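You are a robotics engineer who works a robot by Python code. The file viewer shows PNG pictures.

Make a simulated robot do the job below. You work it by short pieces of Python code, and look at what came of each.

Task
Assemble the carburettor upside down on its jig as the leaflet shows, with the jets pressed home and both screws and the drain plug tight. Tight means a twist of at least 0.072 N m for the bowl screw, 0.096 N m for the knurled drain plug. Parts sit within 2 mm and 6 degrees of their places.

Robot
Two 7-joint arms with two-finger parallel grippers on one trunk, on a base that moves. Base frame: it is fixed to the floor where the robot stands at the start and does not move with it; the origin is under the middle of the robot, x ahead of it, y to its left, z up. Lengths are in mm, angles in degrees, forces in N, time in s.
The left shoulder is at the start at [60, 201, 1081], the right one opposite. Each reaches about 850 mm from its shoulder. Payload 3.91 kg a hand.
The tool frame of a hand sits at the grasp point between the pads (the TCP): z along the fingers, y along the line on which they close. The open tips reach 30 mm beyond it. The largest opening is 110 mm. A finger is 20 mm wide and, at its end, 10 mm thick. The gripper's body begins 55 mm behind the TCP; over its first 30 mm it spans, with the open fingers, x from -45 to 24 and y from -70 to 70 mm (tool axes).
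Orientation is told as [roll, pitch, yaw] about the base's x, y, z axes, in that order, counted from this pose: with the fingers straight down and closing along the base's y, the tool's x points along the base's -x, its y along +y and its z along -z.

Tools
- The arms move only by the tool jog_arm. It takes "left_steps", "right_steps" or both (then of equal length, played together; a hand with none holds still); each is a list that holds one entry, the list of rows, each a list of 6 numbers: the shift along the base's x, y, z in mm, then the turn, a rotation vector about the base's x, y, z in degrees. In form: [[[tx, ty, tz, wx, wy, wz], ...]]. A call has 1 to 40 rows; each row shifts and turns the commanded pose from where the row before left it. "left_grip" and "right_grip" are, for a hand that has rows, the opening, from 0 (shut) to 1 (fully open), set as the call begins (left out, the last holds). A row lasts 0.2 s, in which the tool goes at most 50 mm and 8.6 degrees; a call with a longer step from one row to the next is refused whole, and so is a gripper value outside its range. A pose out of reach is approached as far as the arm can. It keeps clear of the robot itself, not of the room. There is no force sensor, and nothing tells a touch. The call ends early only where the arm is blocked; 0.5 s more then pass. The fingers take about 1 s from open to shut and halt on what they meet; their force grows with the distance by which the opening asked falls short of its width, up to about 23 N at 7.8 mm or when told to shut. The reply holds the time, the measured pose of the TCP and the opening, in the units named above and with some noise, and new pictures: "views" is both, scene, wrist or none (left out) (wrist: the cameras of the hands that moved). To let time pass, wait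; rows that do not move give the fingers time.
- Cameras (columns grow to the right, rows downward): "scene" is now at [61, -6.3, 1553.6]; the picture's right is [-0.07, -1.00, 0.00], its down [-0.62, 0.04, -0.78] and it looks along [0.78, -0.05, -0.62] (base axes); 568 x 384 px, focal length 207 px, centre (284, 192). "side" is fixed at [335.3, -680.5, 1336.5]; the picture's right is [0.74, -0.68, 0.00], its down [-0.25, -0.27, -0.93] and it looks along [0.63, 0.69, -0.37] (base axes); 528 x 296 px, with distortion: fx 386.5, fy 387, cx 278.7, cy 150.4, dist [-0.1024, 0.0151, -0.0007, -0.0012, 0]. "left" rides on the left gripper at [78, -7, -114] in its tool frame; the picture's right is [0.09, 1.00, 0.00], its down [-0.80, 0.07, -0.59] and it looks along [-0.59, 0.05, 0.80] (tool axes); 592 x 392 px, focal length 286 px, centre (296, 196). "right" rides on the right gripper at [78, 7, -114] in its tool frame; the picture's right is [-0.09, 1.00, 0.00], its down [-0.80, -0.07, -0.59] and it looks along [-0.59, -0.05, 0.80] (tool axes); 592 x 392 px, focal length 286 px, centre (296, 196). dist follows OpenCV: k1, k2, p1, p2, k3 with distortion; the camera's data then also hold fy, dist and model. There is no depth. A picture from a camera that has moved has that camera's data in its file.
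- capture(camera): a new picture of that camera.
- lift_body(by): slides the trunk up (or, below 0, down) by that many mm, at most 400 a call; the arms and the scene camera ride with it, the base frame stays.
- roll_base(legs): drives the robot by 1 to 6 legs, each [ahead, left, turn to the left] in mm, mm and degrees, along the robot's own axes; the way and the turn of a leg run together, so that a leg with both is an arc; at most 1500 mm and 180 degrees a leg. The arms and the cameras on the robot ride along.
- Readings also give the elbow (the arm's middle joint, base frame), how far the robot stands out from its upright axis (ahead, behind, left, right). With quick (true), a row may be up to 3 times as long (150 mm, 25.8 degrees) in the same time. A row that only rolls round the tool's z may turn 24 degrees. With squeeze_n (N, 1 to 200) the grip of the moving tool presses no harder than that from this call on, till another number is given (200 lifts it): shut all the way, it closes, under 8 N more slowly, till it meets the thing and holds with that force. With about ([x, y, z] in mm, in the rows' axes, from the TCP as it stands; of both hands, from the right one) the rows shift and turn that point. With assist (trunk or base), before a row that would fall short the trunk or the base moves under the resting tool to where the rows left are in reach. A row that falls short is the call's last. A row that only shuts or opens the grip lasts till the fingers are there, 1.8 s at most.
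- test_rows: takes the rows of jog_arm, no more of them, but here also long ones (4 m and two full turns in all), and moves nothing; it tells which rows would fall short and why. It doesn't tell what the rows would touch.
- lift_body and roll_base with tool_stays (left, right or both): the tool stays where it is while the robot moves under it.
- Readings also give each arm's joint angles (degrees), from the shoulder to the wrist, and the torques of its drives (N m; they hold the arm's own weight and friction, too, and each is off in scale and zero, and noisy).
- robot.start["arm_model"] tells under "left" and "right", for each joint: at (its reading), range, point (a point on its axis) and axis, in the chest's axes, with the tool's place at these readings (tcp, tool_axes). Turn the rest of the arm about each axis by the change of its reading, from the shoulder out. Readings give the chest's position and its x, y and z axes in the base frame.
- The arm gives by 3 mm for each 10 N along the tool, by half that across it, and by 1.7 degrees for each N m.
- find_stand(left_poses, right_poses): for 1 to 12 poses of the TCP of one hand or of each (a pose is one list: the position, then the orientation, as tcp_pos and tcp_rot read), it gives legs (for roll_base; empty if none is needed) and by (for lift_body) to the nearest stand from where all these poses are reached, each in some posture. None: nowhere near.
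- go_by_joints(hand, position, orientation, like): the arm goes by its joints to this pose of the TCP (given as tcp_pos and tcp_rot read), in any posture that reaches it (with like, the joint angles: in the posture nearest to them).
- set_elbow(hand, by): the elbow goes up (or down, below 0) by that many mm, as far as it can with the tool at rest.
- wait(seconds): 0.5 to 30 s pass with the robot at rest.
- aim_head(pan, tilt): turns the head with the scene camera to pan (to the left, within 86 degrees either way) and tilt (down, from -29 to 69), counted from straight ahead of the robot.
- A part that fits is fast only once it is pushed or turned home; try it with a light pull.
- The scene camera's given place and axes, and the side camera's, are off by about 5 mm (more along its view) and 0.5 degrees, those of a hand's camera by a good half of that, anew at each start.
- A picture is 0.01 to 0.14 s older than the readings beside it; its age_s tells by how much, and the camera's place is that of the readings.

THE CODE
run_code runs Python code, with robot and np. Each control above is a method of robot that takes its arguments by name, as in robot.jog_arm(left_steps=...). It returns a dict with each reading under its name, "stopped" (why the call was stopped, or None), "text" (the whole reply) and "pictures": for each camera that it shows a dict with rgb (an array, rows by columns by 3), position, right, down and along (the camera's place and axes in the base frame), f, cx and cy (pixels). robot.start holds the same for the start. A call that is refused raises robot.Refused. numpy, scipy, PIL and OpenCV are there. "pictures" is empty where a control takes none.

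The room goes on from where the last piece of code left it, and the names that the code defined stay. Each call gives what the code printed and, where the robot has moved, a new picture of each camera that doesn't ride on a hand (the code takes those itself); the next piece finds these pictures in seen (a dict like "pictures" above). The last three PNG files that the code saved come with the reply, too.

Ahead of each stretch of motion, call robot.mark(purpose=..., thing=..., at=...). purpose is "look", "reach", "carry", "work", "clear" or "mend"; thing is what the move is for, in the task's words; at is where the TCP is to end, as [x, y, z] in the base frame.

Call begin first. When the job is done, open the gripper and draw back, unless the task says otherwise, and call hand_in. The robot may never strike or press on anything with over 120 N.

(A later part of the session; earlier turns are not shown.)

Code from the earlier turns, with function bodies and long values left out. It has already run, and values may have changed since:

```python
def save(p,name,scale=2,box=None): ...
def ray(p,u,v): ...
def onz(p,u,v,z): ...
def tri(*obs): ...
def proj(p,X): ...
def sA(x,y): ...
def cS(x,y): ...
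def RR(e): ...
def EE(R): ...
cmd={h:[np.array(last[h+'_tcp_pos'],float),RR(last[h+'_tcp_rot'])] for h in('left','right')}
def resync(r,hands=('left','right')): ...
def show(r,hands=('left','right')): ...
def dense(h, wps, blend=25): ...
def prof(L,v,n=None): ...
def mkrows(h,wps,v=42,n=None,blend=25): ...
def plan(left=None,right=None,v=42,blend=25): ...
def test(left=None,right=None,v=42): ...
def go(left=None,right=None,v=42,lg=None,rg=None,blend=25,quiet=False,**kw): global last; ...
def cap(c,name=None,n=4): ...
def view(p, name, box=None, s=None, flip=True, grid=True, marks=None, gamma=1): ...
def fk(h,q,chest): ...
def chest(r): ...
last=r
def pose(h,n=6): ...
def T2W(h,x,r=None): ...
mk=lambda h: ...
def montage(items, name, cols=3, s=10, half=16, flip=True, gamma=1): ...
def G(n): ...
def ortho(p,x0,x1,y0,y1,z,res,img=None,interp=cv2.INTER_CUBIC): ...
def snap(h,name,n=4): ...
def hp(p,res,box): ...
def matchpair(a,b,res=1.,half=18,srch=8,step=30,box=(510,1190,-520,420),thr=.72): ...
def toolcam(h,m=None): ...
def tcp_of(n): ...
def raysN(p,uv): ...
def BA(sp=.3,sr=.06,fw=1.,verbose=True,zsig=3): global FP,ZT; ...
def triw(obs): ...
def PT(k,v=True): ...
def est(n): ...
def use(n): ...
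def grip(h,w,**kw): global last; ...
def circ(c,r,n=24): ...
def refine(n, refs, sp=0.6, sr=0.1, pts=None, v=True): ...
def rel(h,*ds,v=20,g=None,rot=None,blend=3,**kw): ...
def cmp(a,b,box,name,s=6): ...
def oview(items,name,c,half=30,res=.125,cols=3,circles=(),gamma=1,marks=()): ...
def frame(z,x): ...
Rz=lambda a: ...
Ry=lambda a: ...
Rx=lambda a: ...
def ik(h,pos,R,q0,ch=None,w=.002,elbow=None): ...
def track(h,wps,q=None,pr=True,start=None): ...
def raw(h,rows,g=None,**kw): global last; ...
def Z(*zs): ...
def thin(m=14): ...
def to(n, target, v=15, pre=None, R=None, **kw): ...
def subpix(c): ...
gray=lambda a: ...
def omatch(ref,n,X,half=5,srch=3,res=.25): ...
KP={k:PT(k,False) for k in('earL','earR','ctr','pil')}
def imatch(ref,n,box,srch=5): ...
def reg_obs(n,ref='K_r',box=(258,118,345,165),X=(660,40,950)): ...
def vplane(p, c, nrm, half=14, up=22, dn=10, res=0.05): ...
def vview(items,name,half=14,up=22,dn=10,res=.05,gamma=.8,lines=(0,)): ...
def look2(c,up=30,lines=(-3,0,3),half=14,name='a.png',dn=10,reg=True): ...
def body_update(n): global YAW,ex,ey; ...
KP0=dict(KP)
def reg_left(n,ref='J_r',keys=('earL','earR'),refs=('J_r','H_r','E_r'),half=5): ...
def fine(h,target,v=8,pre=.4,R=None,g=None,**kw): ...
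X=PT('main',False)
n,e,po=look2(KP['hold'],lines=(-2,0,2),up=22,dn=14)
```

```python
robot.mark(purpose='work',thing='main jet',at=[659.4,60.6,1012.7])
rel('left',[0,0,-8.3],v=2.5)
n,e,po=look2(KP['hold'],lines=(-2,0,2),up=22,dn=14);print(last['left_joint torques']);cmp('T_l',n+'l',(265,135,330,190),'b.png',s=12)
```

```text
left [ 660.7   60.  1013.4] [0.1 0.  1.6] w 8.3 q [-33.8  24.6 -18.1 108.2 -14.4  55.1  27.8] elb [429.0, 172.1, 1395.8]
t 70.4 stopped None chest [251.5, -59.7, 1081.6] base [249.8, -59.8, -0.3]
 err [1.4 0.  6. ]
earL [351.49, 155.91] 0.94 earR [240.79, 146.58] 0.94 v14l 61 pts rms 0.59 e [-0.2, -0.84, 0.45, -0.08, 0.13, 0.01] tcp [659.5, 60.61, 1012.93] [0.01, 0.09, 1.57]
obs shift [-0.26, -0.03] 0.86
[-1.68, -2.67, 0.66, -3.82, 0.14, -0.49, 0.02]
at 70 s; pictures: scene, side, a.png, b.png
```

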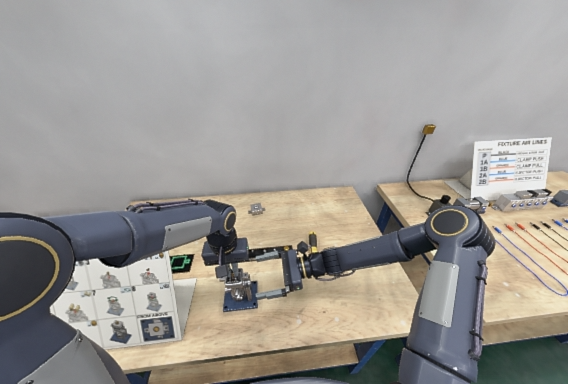

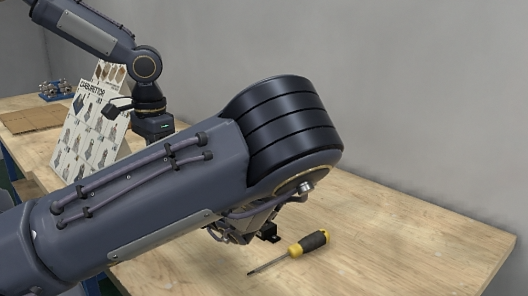

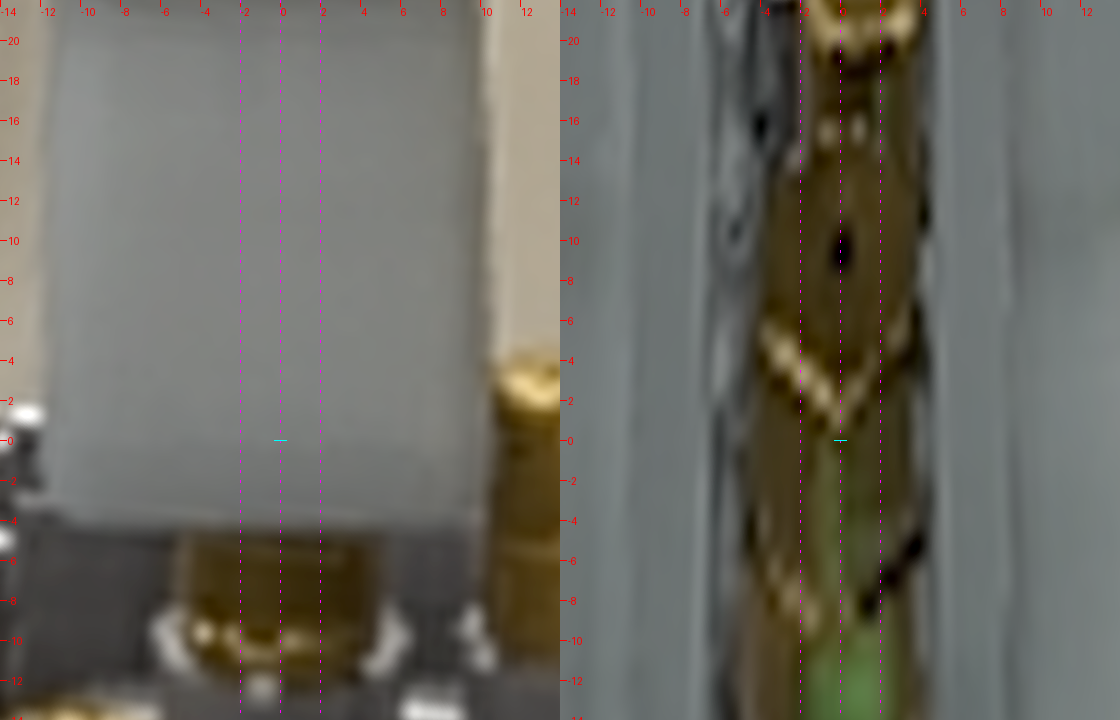

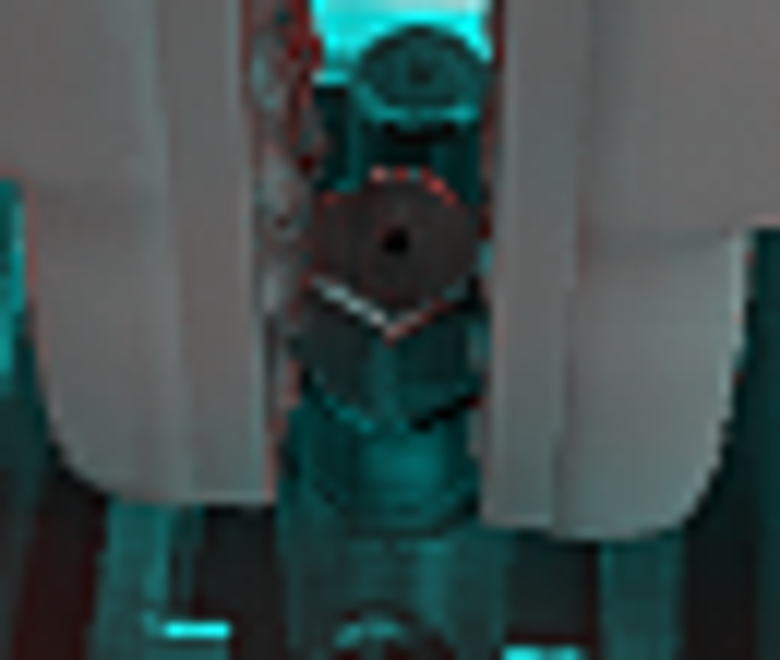

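```python
rel('left',[0,0,6.6],v=3)
n2,e,po=look2(KP['hold'],lines=(-2,0,2),up=22,dn=14);print(last['left_joint torques']);refine(n2+'l',('J_r','H_r','E_r'));refine(n+'l',('J_r','H_r','E_r'));print(cmd['left'][0])
cmp(n+'l',n2+'l',(225,90,375,190),'b.png',s=8)
```

```text
left [ 658.6   58.8 1013.9] [0.1 0.1 1.6] w 8.3 q [-34.   24.3 -18.  108.3 -14.4  55.4  27.9] elb [426.9, 174.3, 1400.7]
t 71.6 stopped None chest [252.2, -59.9, 1081.4] base [249.8, -59.8, -0.3]
 err [-0.7 -1.2 -0.1]
earL [351.54, 155.95] 0.92 earR [240.81, 146.74] 0.94 v15l 62 pts rms 0.72 e [1.12, 0.24, -0.1, -0.03, 0.31, 0.08] tcp [659.21, 60.38, 1013.73] [0.03, 0.35, 1.55]
obs shift [-1.39, -0.42] 0.73
[-4.0, -6.48, 0.8, -7.39, -0.04, 0.08, 0.13]
v15l 61 pts rms 1.04 e [-0.08, 0.13, -0.58, -0.02, 0.08, 0.09] tcp [658.47, 60.31, 1013.56] [0.04, 0.12, 1.56]
v14l 59 pts rms 0.55 e [-0.81, -0.61, 0.13, -0.11, 0.0, -0.0] tcp [659.14, 60.76, 1012.77] [-0.03, -0.03, 1.56]
[ 659.3   60.  1014. ]
at 72 s; pictures: scene, side, a.png, b.png
```

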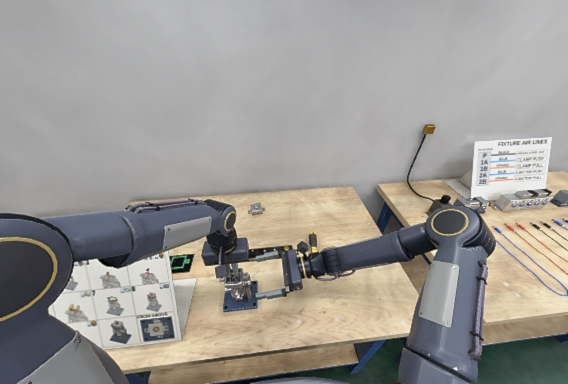

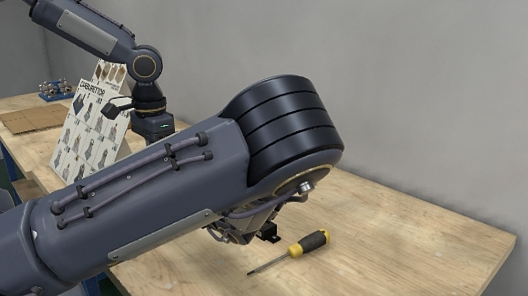

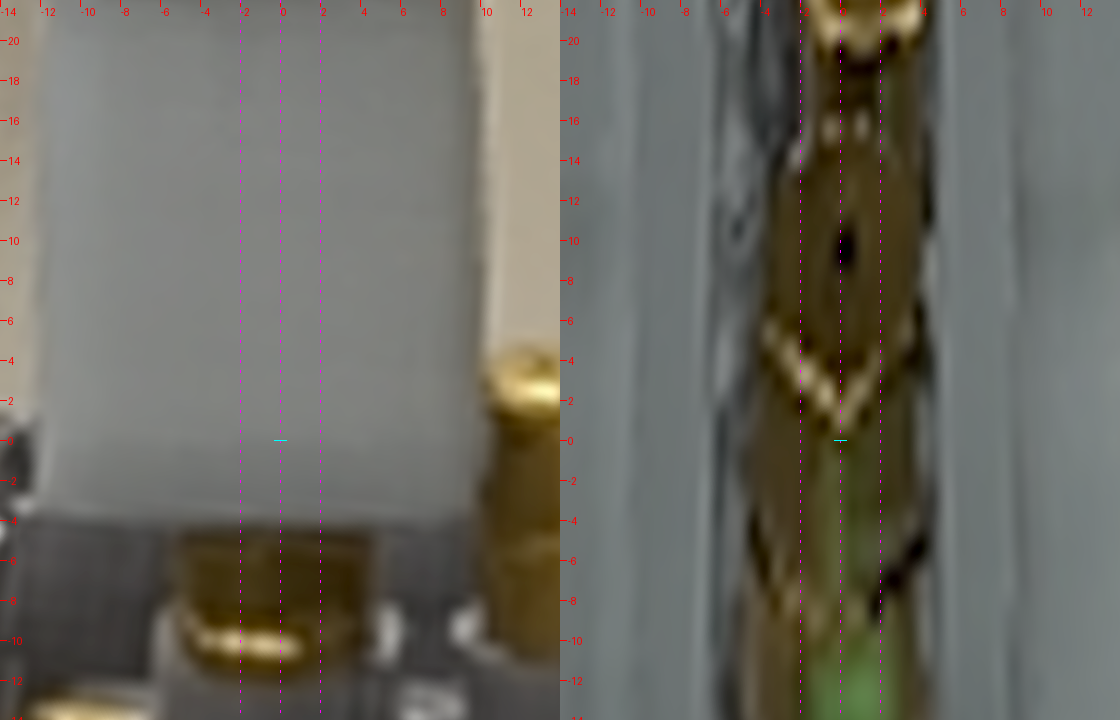

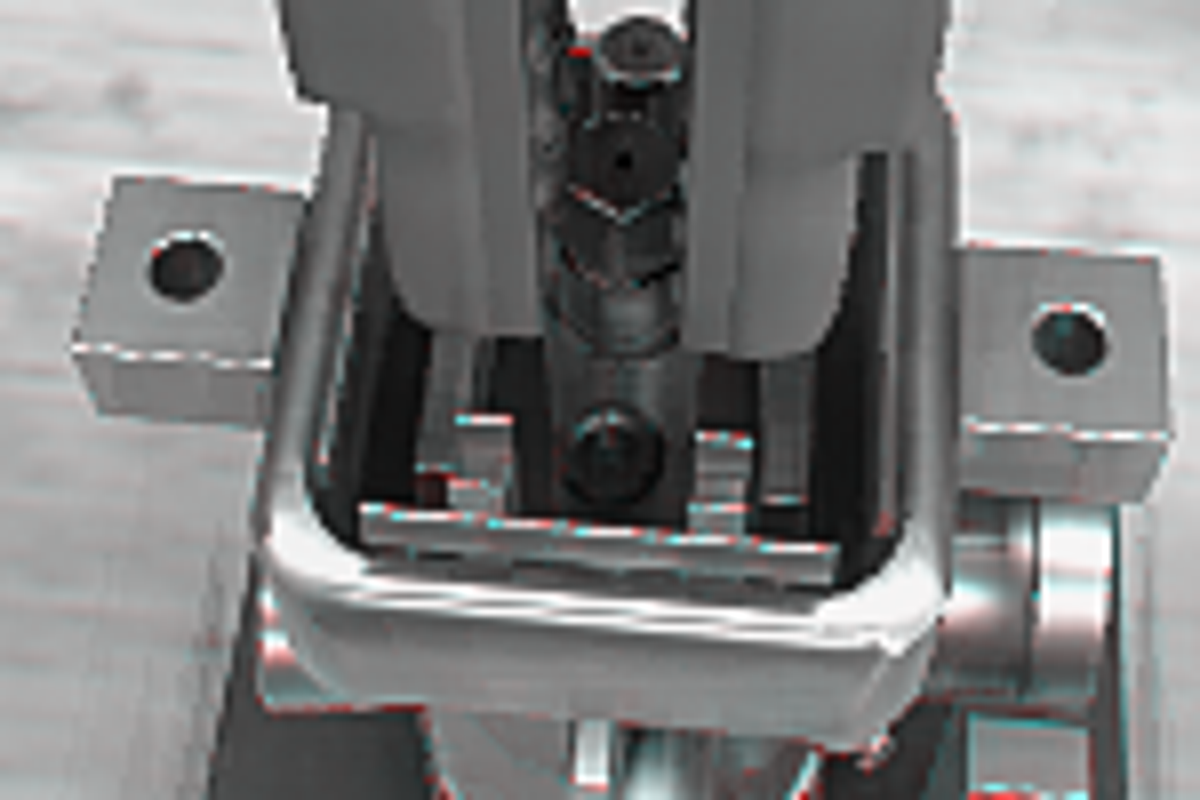

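```python
robot.mark(purpose='clear',thing='main jet',at=[660,61,1040])
raw('left',Z(-0.9,0,0,0,0,6,12,10),g=16)
n,e,po=look2(KP['ctr'],up=24,half=22,name='b.png');body_update(n+'l');refL=n+'l';refR=n+'r'
X=PT('valve');view(G('P_l'),'a.png',(215,120,245,150),gamma=.7,marks=[X,X-[0,0,14.5]]+circ(X-[0,0,14.5],2.3,12))
```

```text
left [ 659.4   60.9 1042.4] [0.1 0.2 1.6] w 16.2 q [-35.1  21.7 -17.7 105.8 -14.4  60.8  28. ] elb [412.8, 181.1, 1403.7]
t 73.9 stopped None chest [252.0, -59.9, 1081.4] base [249.8, -59.8, -0.3]
earL [344.02, 136.72] 0.93 earR [246.43, 128.3] 0.94 v16l 57 pts rms 0.67 e [0.8, 0.94, 0.79, -0.1, 0.07, -0.03] tcp [658.95, 61.12, 1042.53] [0.0, 0.27, 1.54]
obs shift [-0.62, 0.12] 0.88
ears [[659.01, 94.87, 970.19], [660.6, 25.74, 970.17]] yaw 1.31
valve [811.37, 18.49, 880.63] {'A_l': [-0.3, 0.1], 'A_r': [0.0, 0.3], 'E_l': [-0.2, 0.3], 'P_l': [0.2, -0.2]}
at 74 s; pictures: scene, side, b.png, a.png
```

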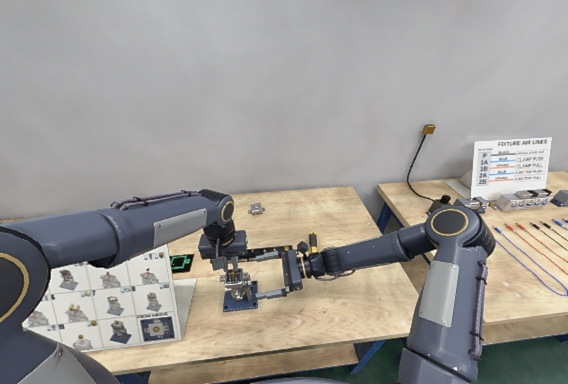

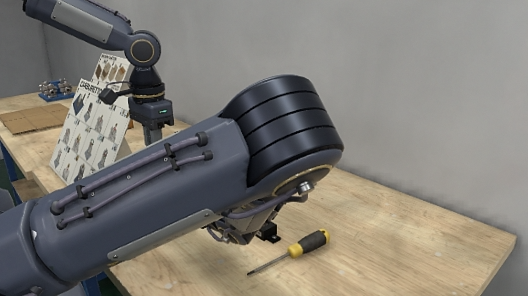

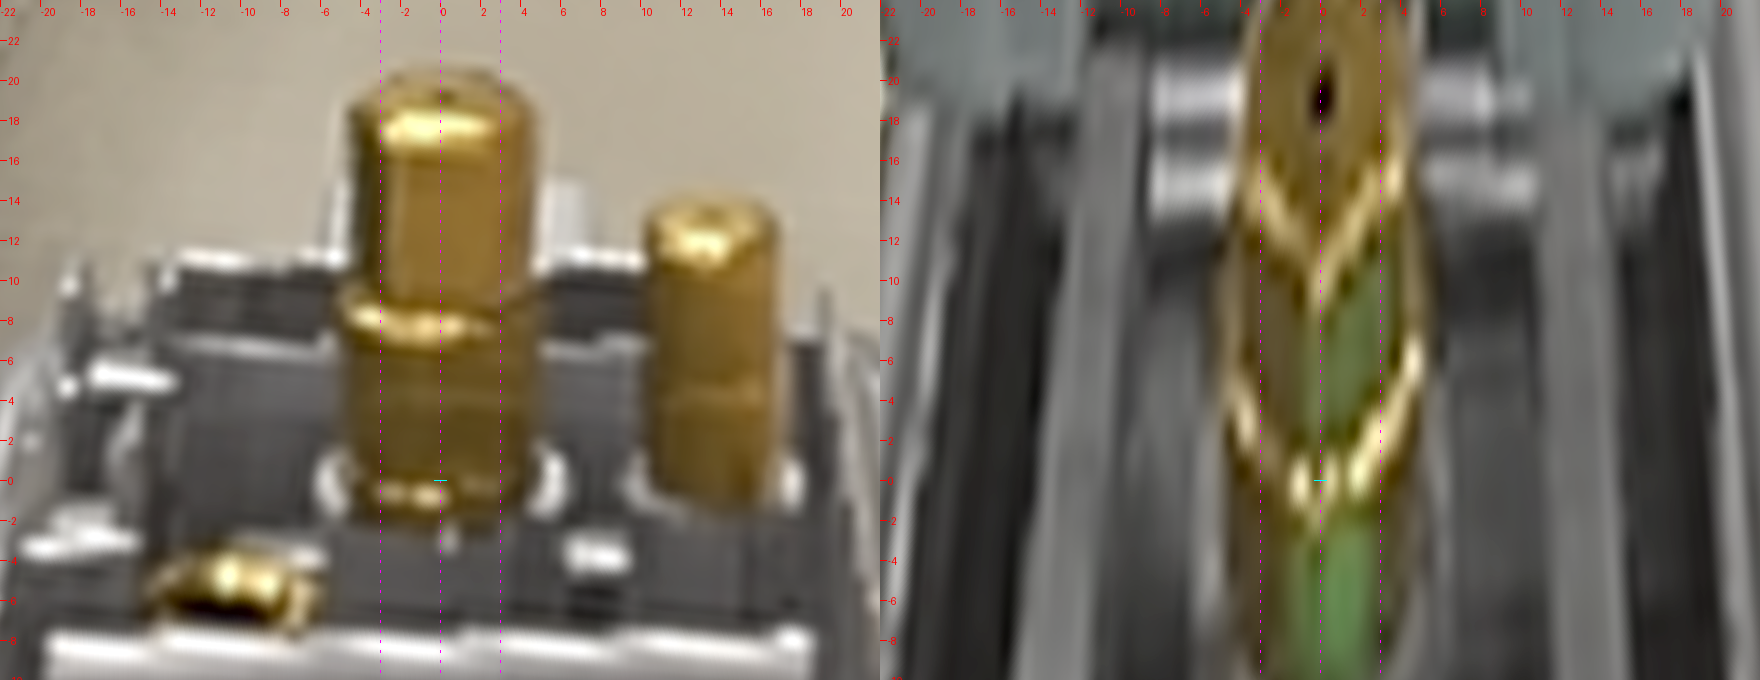

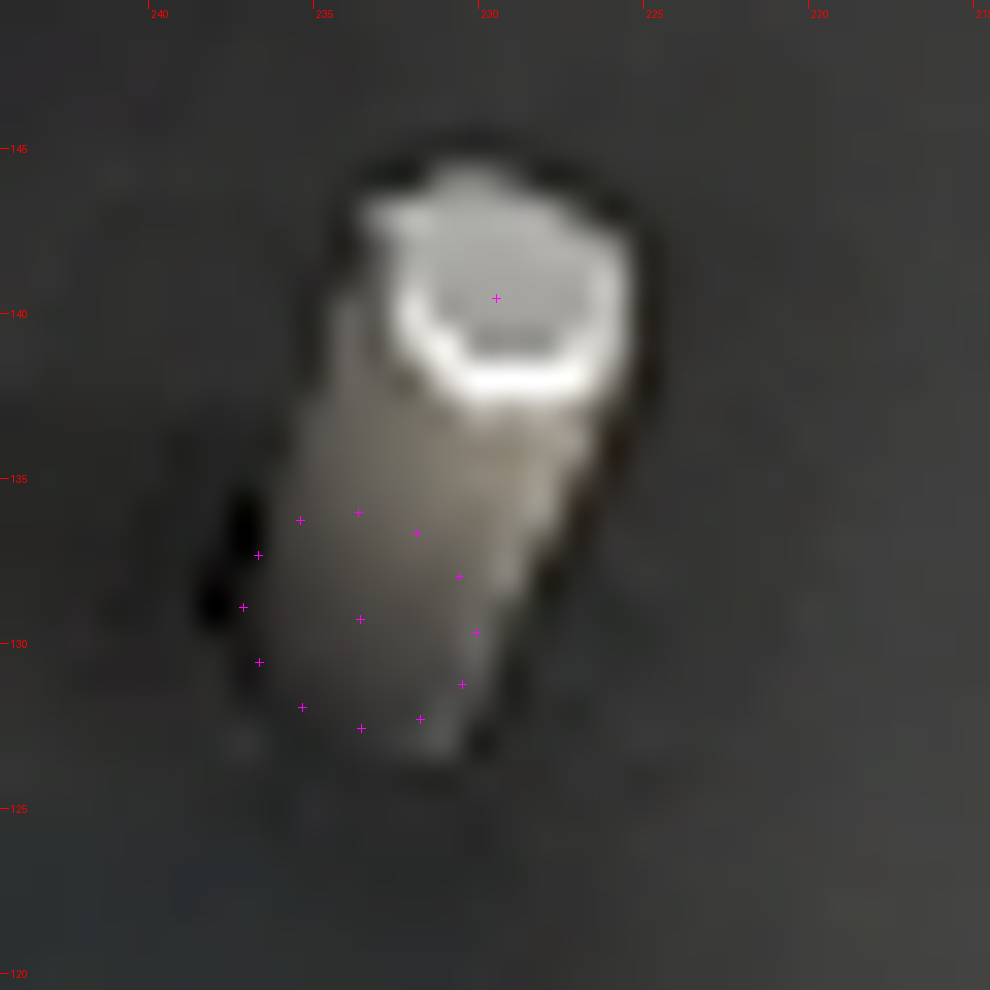

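```python
robot.mark(purpose='reach',thing='float valve',at=[806,18.4,905.5])
W=[([720,52,1045],None),([806,17.3,990],None),([806,17.3,920],None)]
test(left=W)
go(left=W,v=36,blend=35,quiet=True)
fine('left',[X[0]-5.5,X[1]-.15,905.4])
snap('left','U_l');refine('U_l',['K_l','P_l','E_l','A_r'])
view(G('U_l'),'a.png',(265,130,330,195),gamma=.7,s=12,marks=[X])
```

```text
every row is in reach
left [806.2  19.5 905.8] [0.1 0.2 1.6] w 16.2 q [-22.8  55.8 -14.8  77.1  -9.1  53.5  21.5] elb [569.7, 101.2, 1295.1]
t 77.1 stopped None chest [252.7, -60.1, 1081.4] base [249.8, -59.8, -0.3]
 err [0.  2.2 0.8]
U_l 12 pts rms 0.63 e [0.38, -1.26, 0.12, 0.07, -0.05, -0.07] tcp [805.4, 18.7, 904.33] [0.11, 0.22, 1.59]
at 77 s; pictures: scene, side, a.png
```

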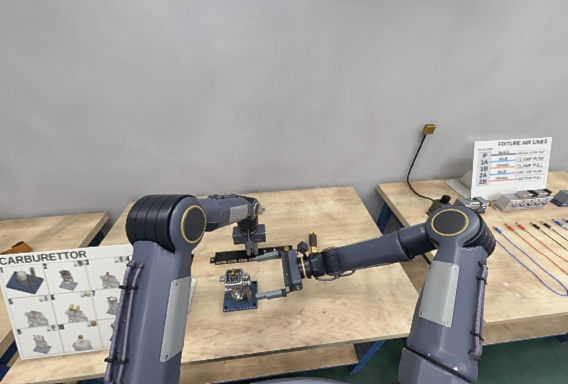

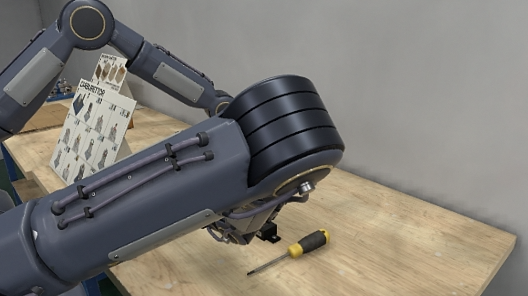

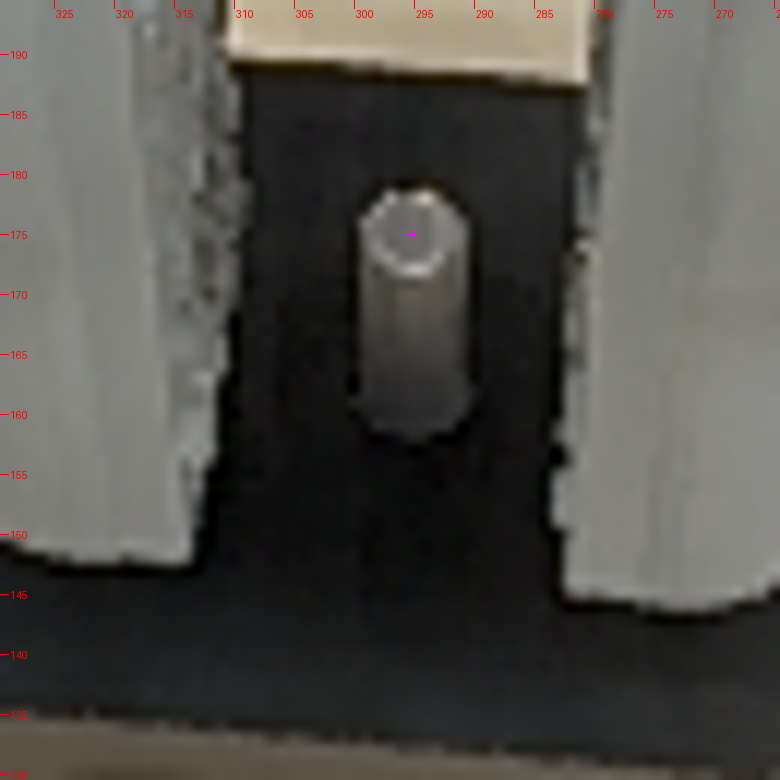

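```python
grip('left',0)
snap('left','V_l');refine('V_l',['K_l','P_l','U_l'])
robot.mark(purpose='carry',thing='float valve',at=[643,60.3,1007])
rel('left',[0,0,20],v=9,quiet=True)
go(left=[([803,20,995],None),([720,38,1060],None),([643,59.4,1062],None),([643,59.4,1040],None)],v=36,blend=30,quiet=True)
fine('left',[642.8,60.2,1025],v=5)
n,e,po=look2(KP['val'],lines=(-2.5,0,2.5),up=34,dn=8);cmp('V_l',n+'l',(265,135,330,190),'b.png',s=12)
```

```text
left [806.1  19.2 906.2] [ 0.1 -0.2  1.7] w 3.6 q [-23.   55.5 -14.9  77.5  -9.3  52.8  21.7] elb [567.1, 101.8, 1298.3]
t 77.9 stopped None chest [252.6, -60.1, 1081.4] base [249.8, -59.8, -0.3]
V_l 7 pts rms 0.59 e [0.26, -0.03, 1.36, -0.05, -0.07, 0.03] tcp [805.17, 18.56, 904.63] [0.08, -0.27, 1.55]
left [ 643.5   59.5 1025.1] [0.2 0.1 1.4] w 3.6 q [-35.   21.2 -17.1 110.4 -15.5  56.9  29.8] elb [411.2, 181.8, 1399.4]
t 82.6 stopped None chest [252.1, -59.9, 1081.4] base [249.8, -59.8, -0.3]
 err [0.4 0.3 0.4]
earL [343.52, 167.86] 0.93 earR [243.5, 159.93] 0.93 v17l 44 pts rms 0.4 e [0.11, -0.61, 0.25, -0.06, 0.11, -0.02] tcp [643.47, 60.6, 1025.03] [-0.01, 0.16, 1.5]
obs shift [-0.71, 0.07] 0.9
at 83 s; pictures: scene, side, a.png, b.png
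```

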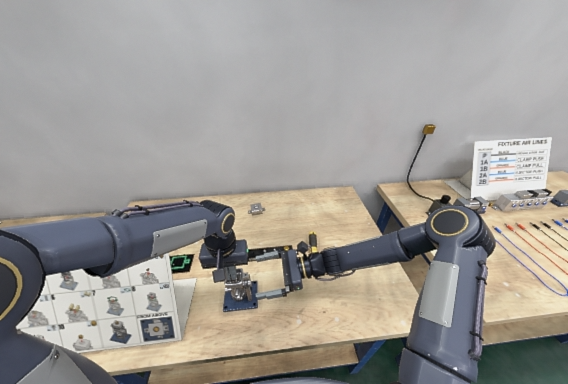

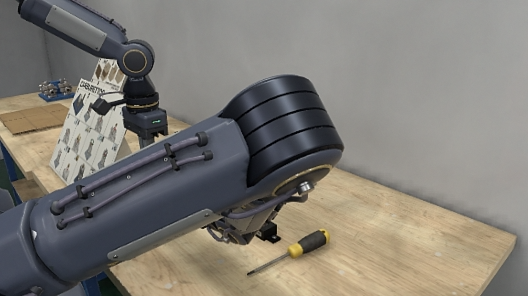

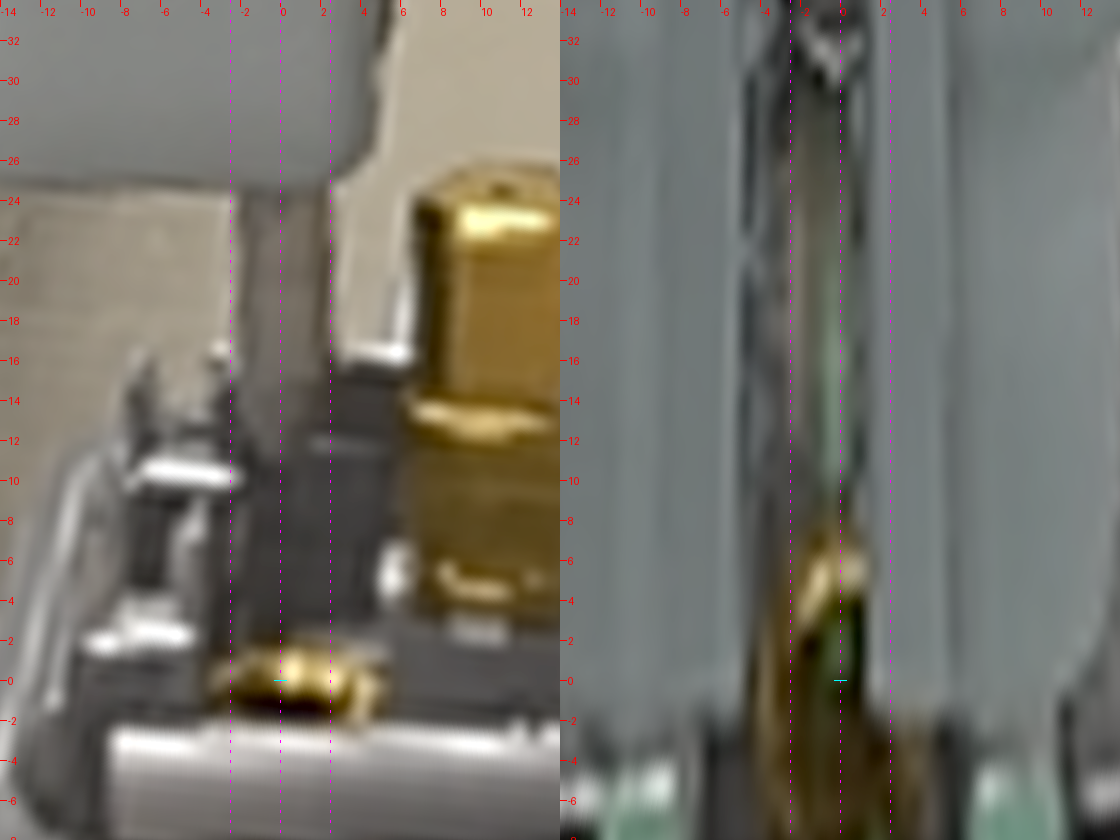

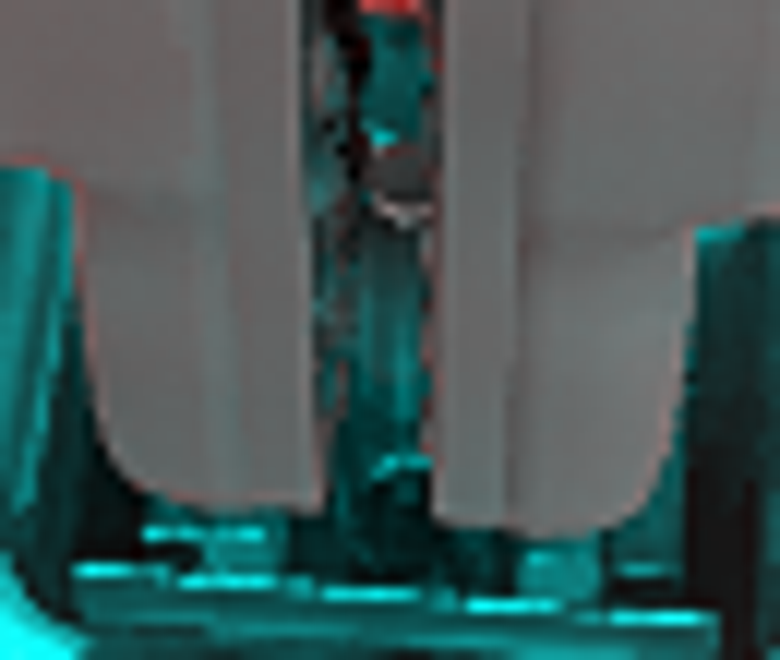

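```python
KP0['val']=np.array([649.85,60.3,966.7]);KP['val']=np.array([649.85,60.38,966.7])
rel('left',[0.7,-0.35,-3],[0,0,-11],v=3.5)
n,e,po=look2(KP['val'],lines=(-2.5,0,2.5),up=34,dn=8);cmp('V_l',n+'l',(265,135,330,190),'b.png',s=12)
```

```text
left [ 643.2   59.4 1011.2] [0.1 0.  1.4] w 3.6 q [-34.3  22.6 -17.2 111.6 -15.6  54.   29.8] elb [417.0, 179.9, 1399.9]
t 84.0 stopped None chest [252.1, -59.9, 1081.4] base [249.8, -59.8, -0.3]
 err [-0.6  0.5  0.5]
earL [346.88, 179.04] 0.93 earR [240.58, 170.7] 0.93 v18l 49 pts rms 0.44 e [0.68, 0.73, -0.36, -0.13, 0.09, -0.13] tcp [643.53, 60.33, 1010.78] [-0.03, 0.12, 1.52]
obs shift [-0.71, 0.08] 0.9
at 84 s; pictures: scene, side, a.png, b.png
```

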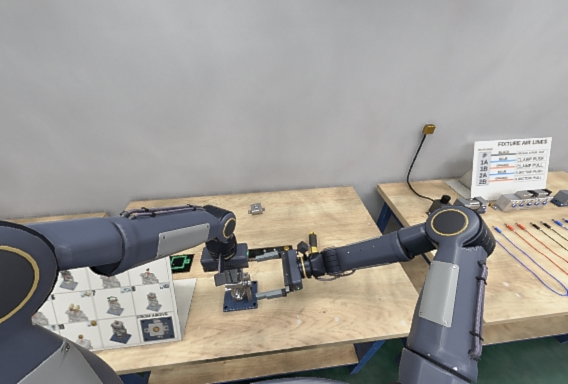

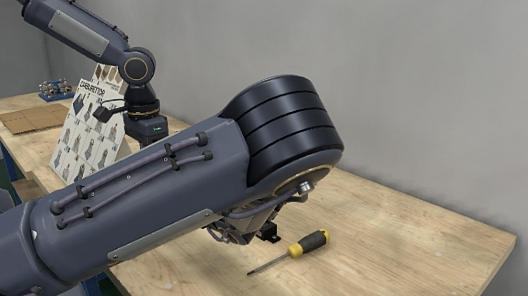

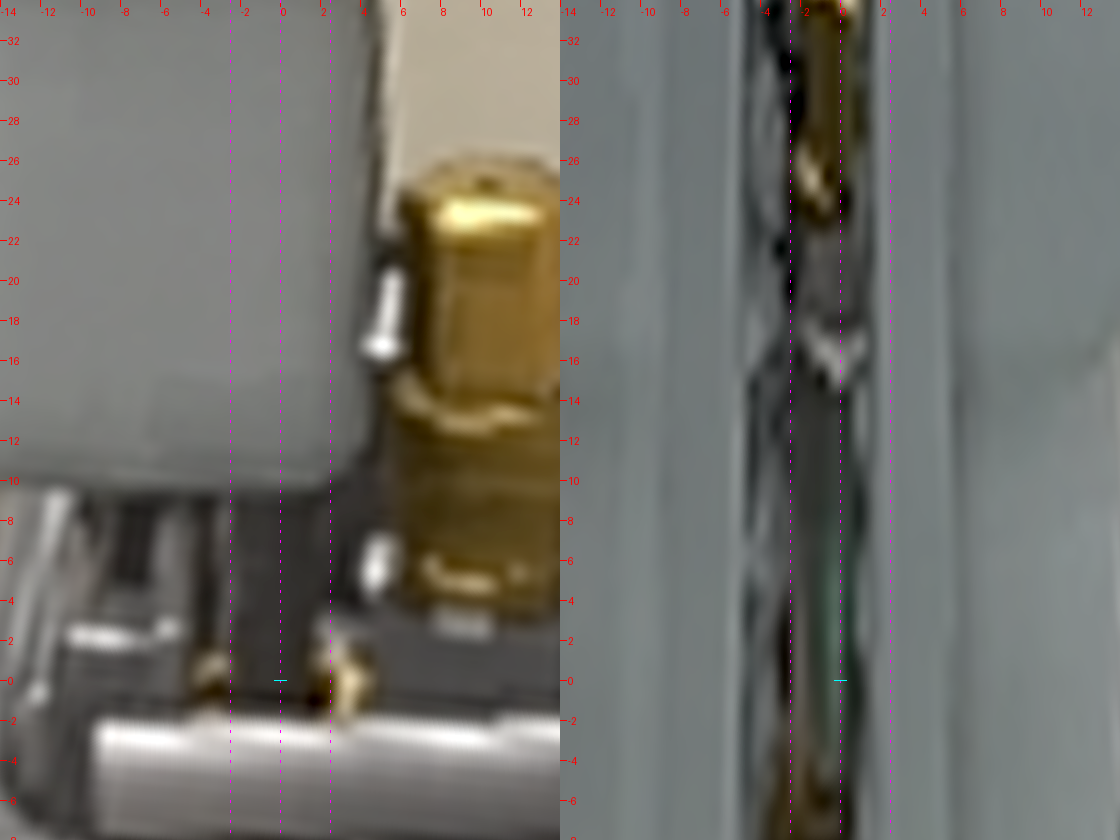

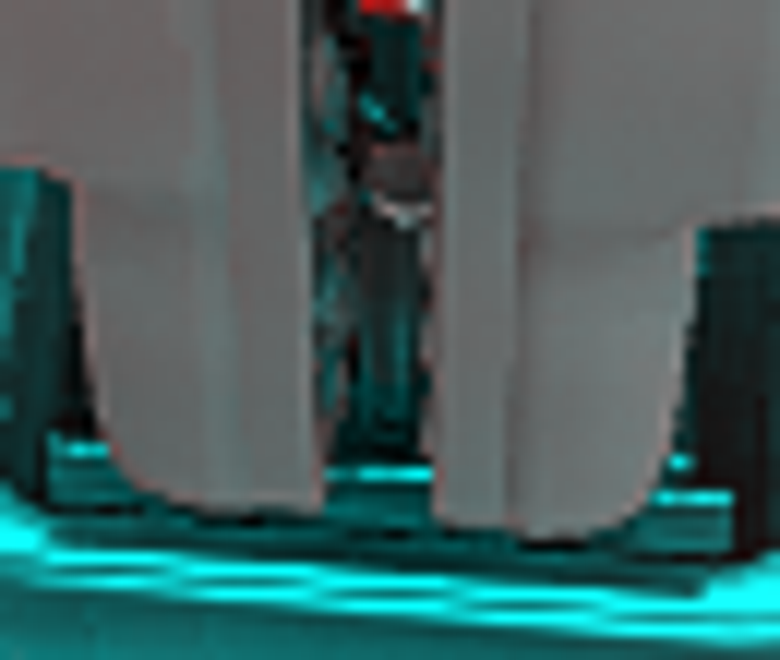

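```python
rel('left',[0.3,0,-4],v=2)
robot.mark(purpose='clear',thing='float valve',at=[643,60.3,1040])
raw('left',Z(0,0,0,0,0,6,14,14),g=16)
n,e,po=look2(KP['val'],up=24,half=22,lines=(-2.5,0,2.5));body_update(n+'l');refL=n+'l';refR=n+'r'
view(po,'b.png',(255,45,345,125),flip=False);view(G(n+'l'),'c.png',(250,110,350,190),gamma=.7)
```

```text
left [ 644.    59.8 1009.1] [0.1 0.2 1.4] w 3.6 q [-33.9  23.1 -17.1 111.3 -15.3  53.9  29.5] elb [421.0, 177.9, 1400.5]
t 84.9 stopped None chest [252.4, -58.7, 1081.6] base [249.7, -59.8, -0.3]
 err [-0.1  0.9  2.4]
left [ 644.8   59.5 1039.5] [-0.1 -0.2  1.6] w 15.9 q [-35.5  19.7 -16.7 109.  -15.5  59.5  30. ] elb [402.5, 191.4, 1401.5]
t 87.2 stopped None chest [251.5, -59.5, 1080.2] base [249.8, -59.8, -0.3]
earL [341.44, 156.01] 0.95 earR [247.12, 148.11] 0.95 v19l 50 pts rms 0.64 e [-0.8, 0.92, -1.44, -0.16, 0.05, -0.06] tcp [644.18, 60.42, 1040.13] [-0.17, -0.29, 1.49]
obs shift [0.22, 0.26] 0.87
ears [[659.68, 94.84, 970.19], [661.22, 25.75, 970.17]] yaw 1.28
at 87 s; pictures: scene, side, a.png, b.png, c.png
```

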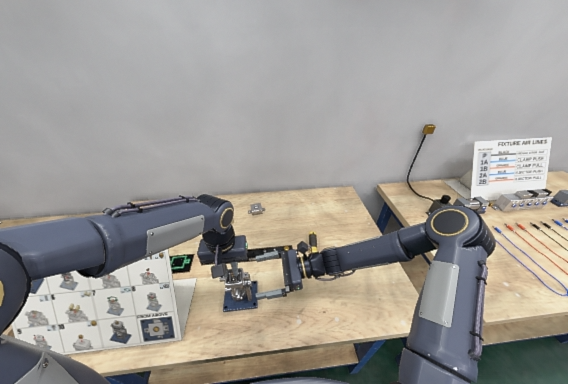

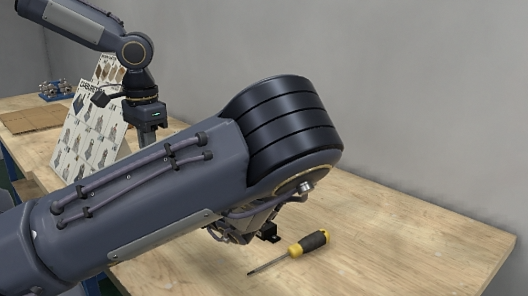

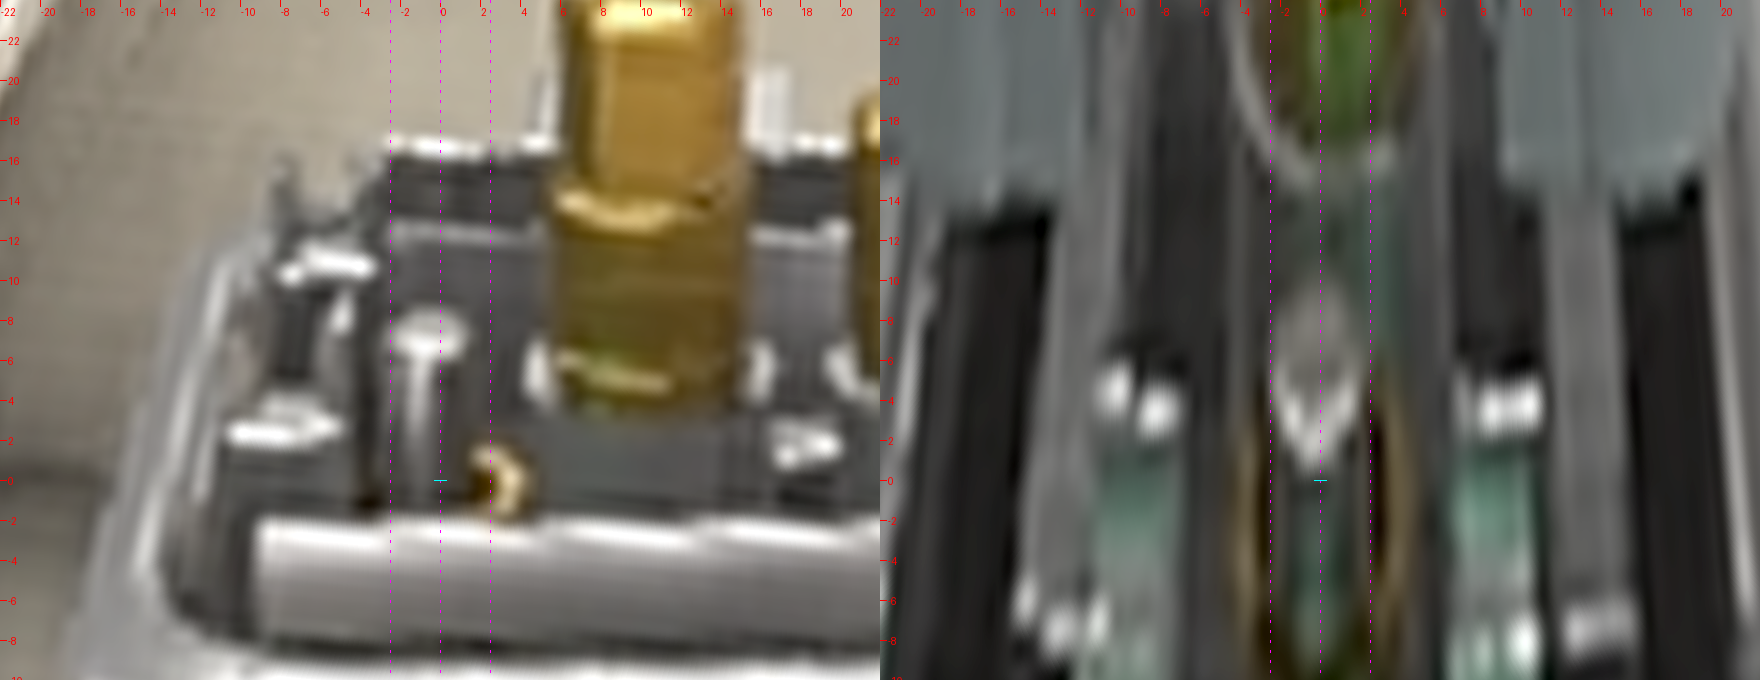

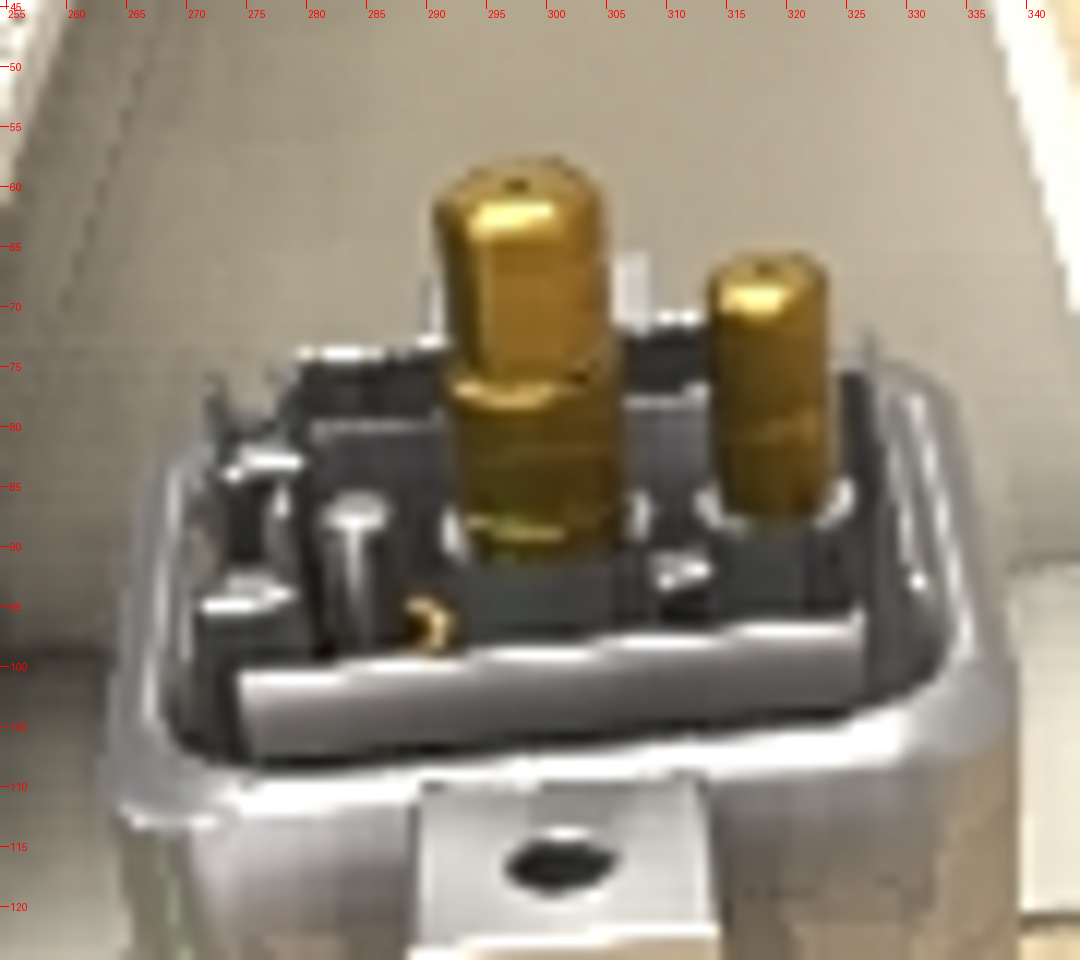

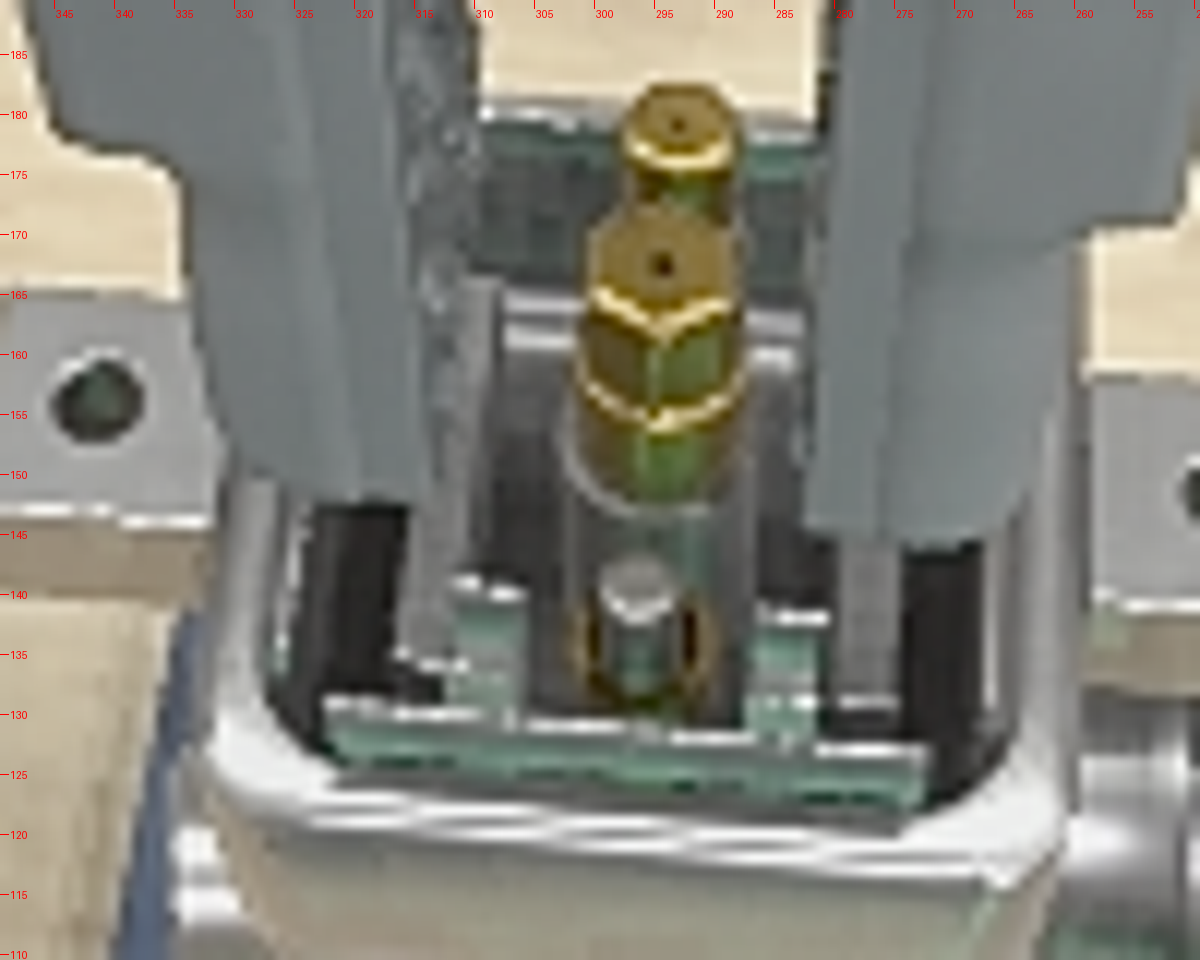

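```python
oview([('E_l',860),('A_l',860),('A_d',860),('E_l',842)],'a.png',[1005,148],half=35,res=.16,cols=4)
view(G('leaf1'),'b.png',(335,60,400,130),grid=False,s=14)
view(G('A_d'),'c.png',(245,158,325,192),flip=False,s=16)
```

```text
at 87 s; pictures: a.png, b.png, c.png
```

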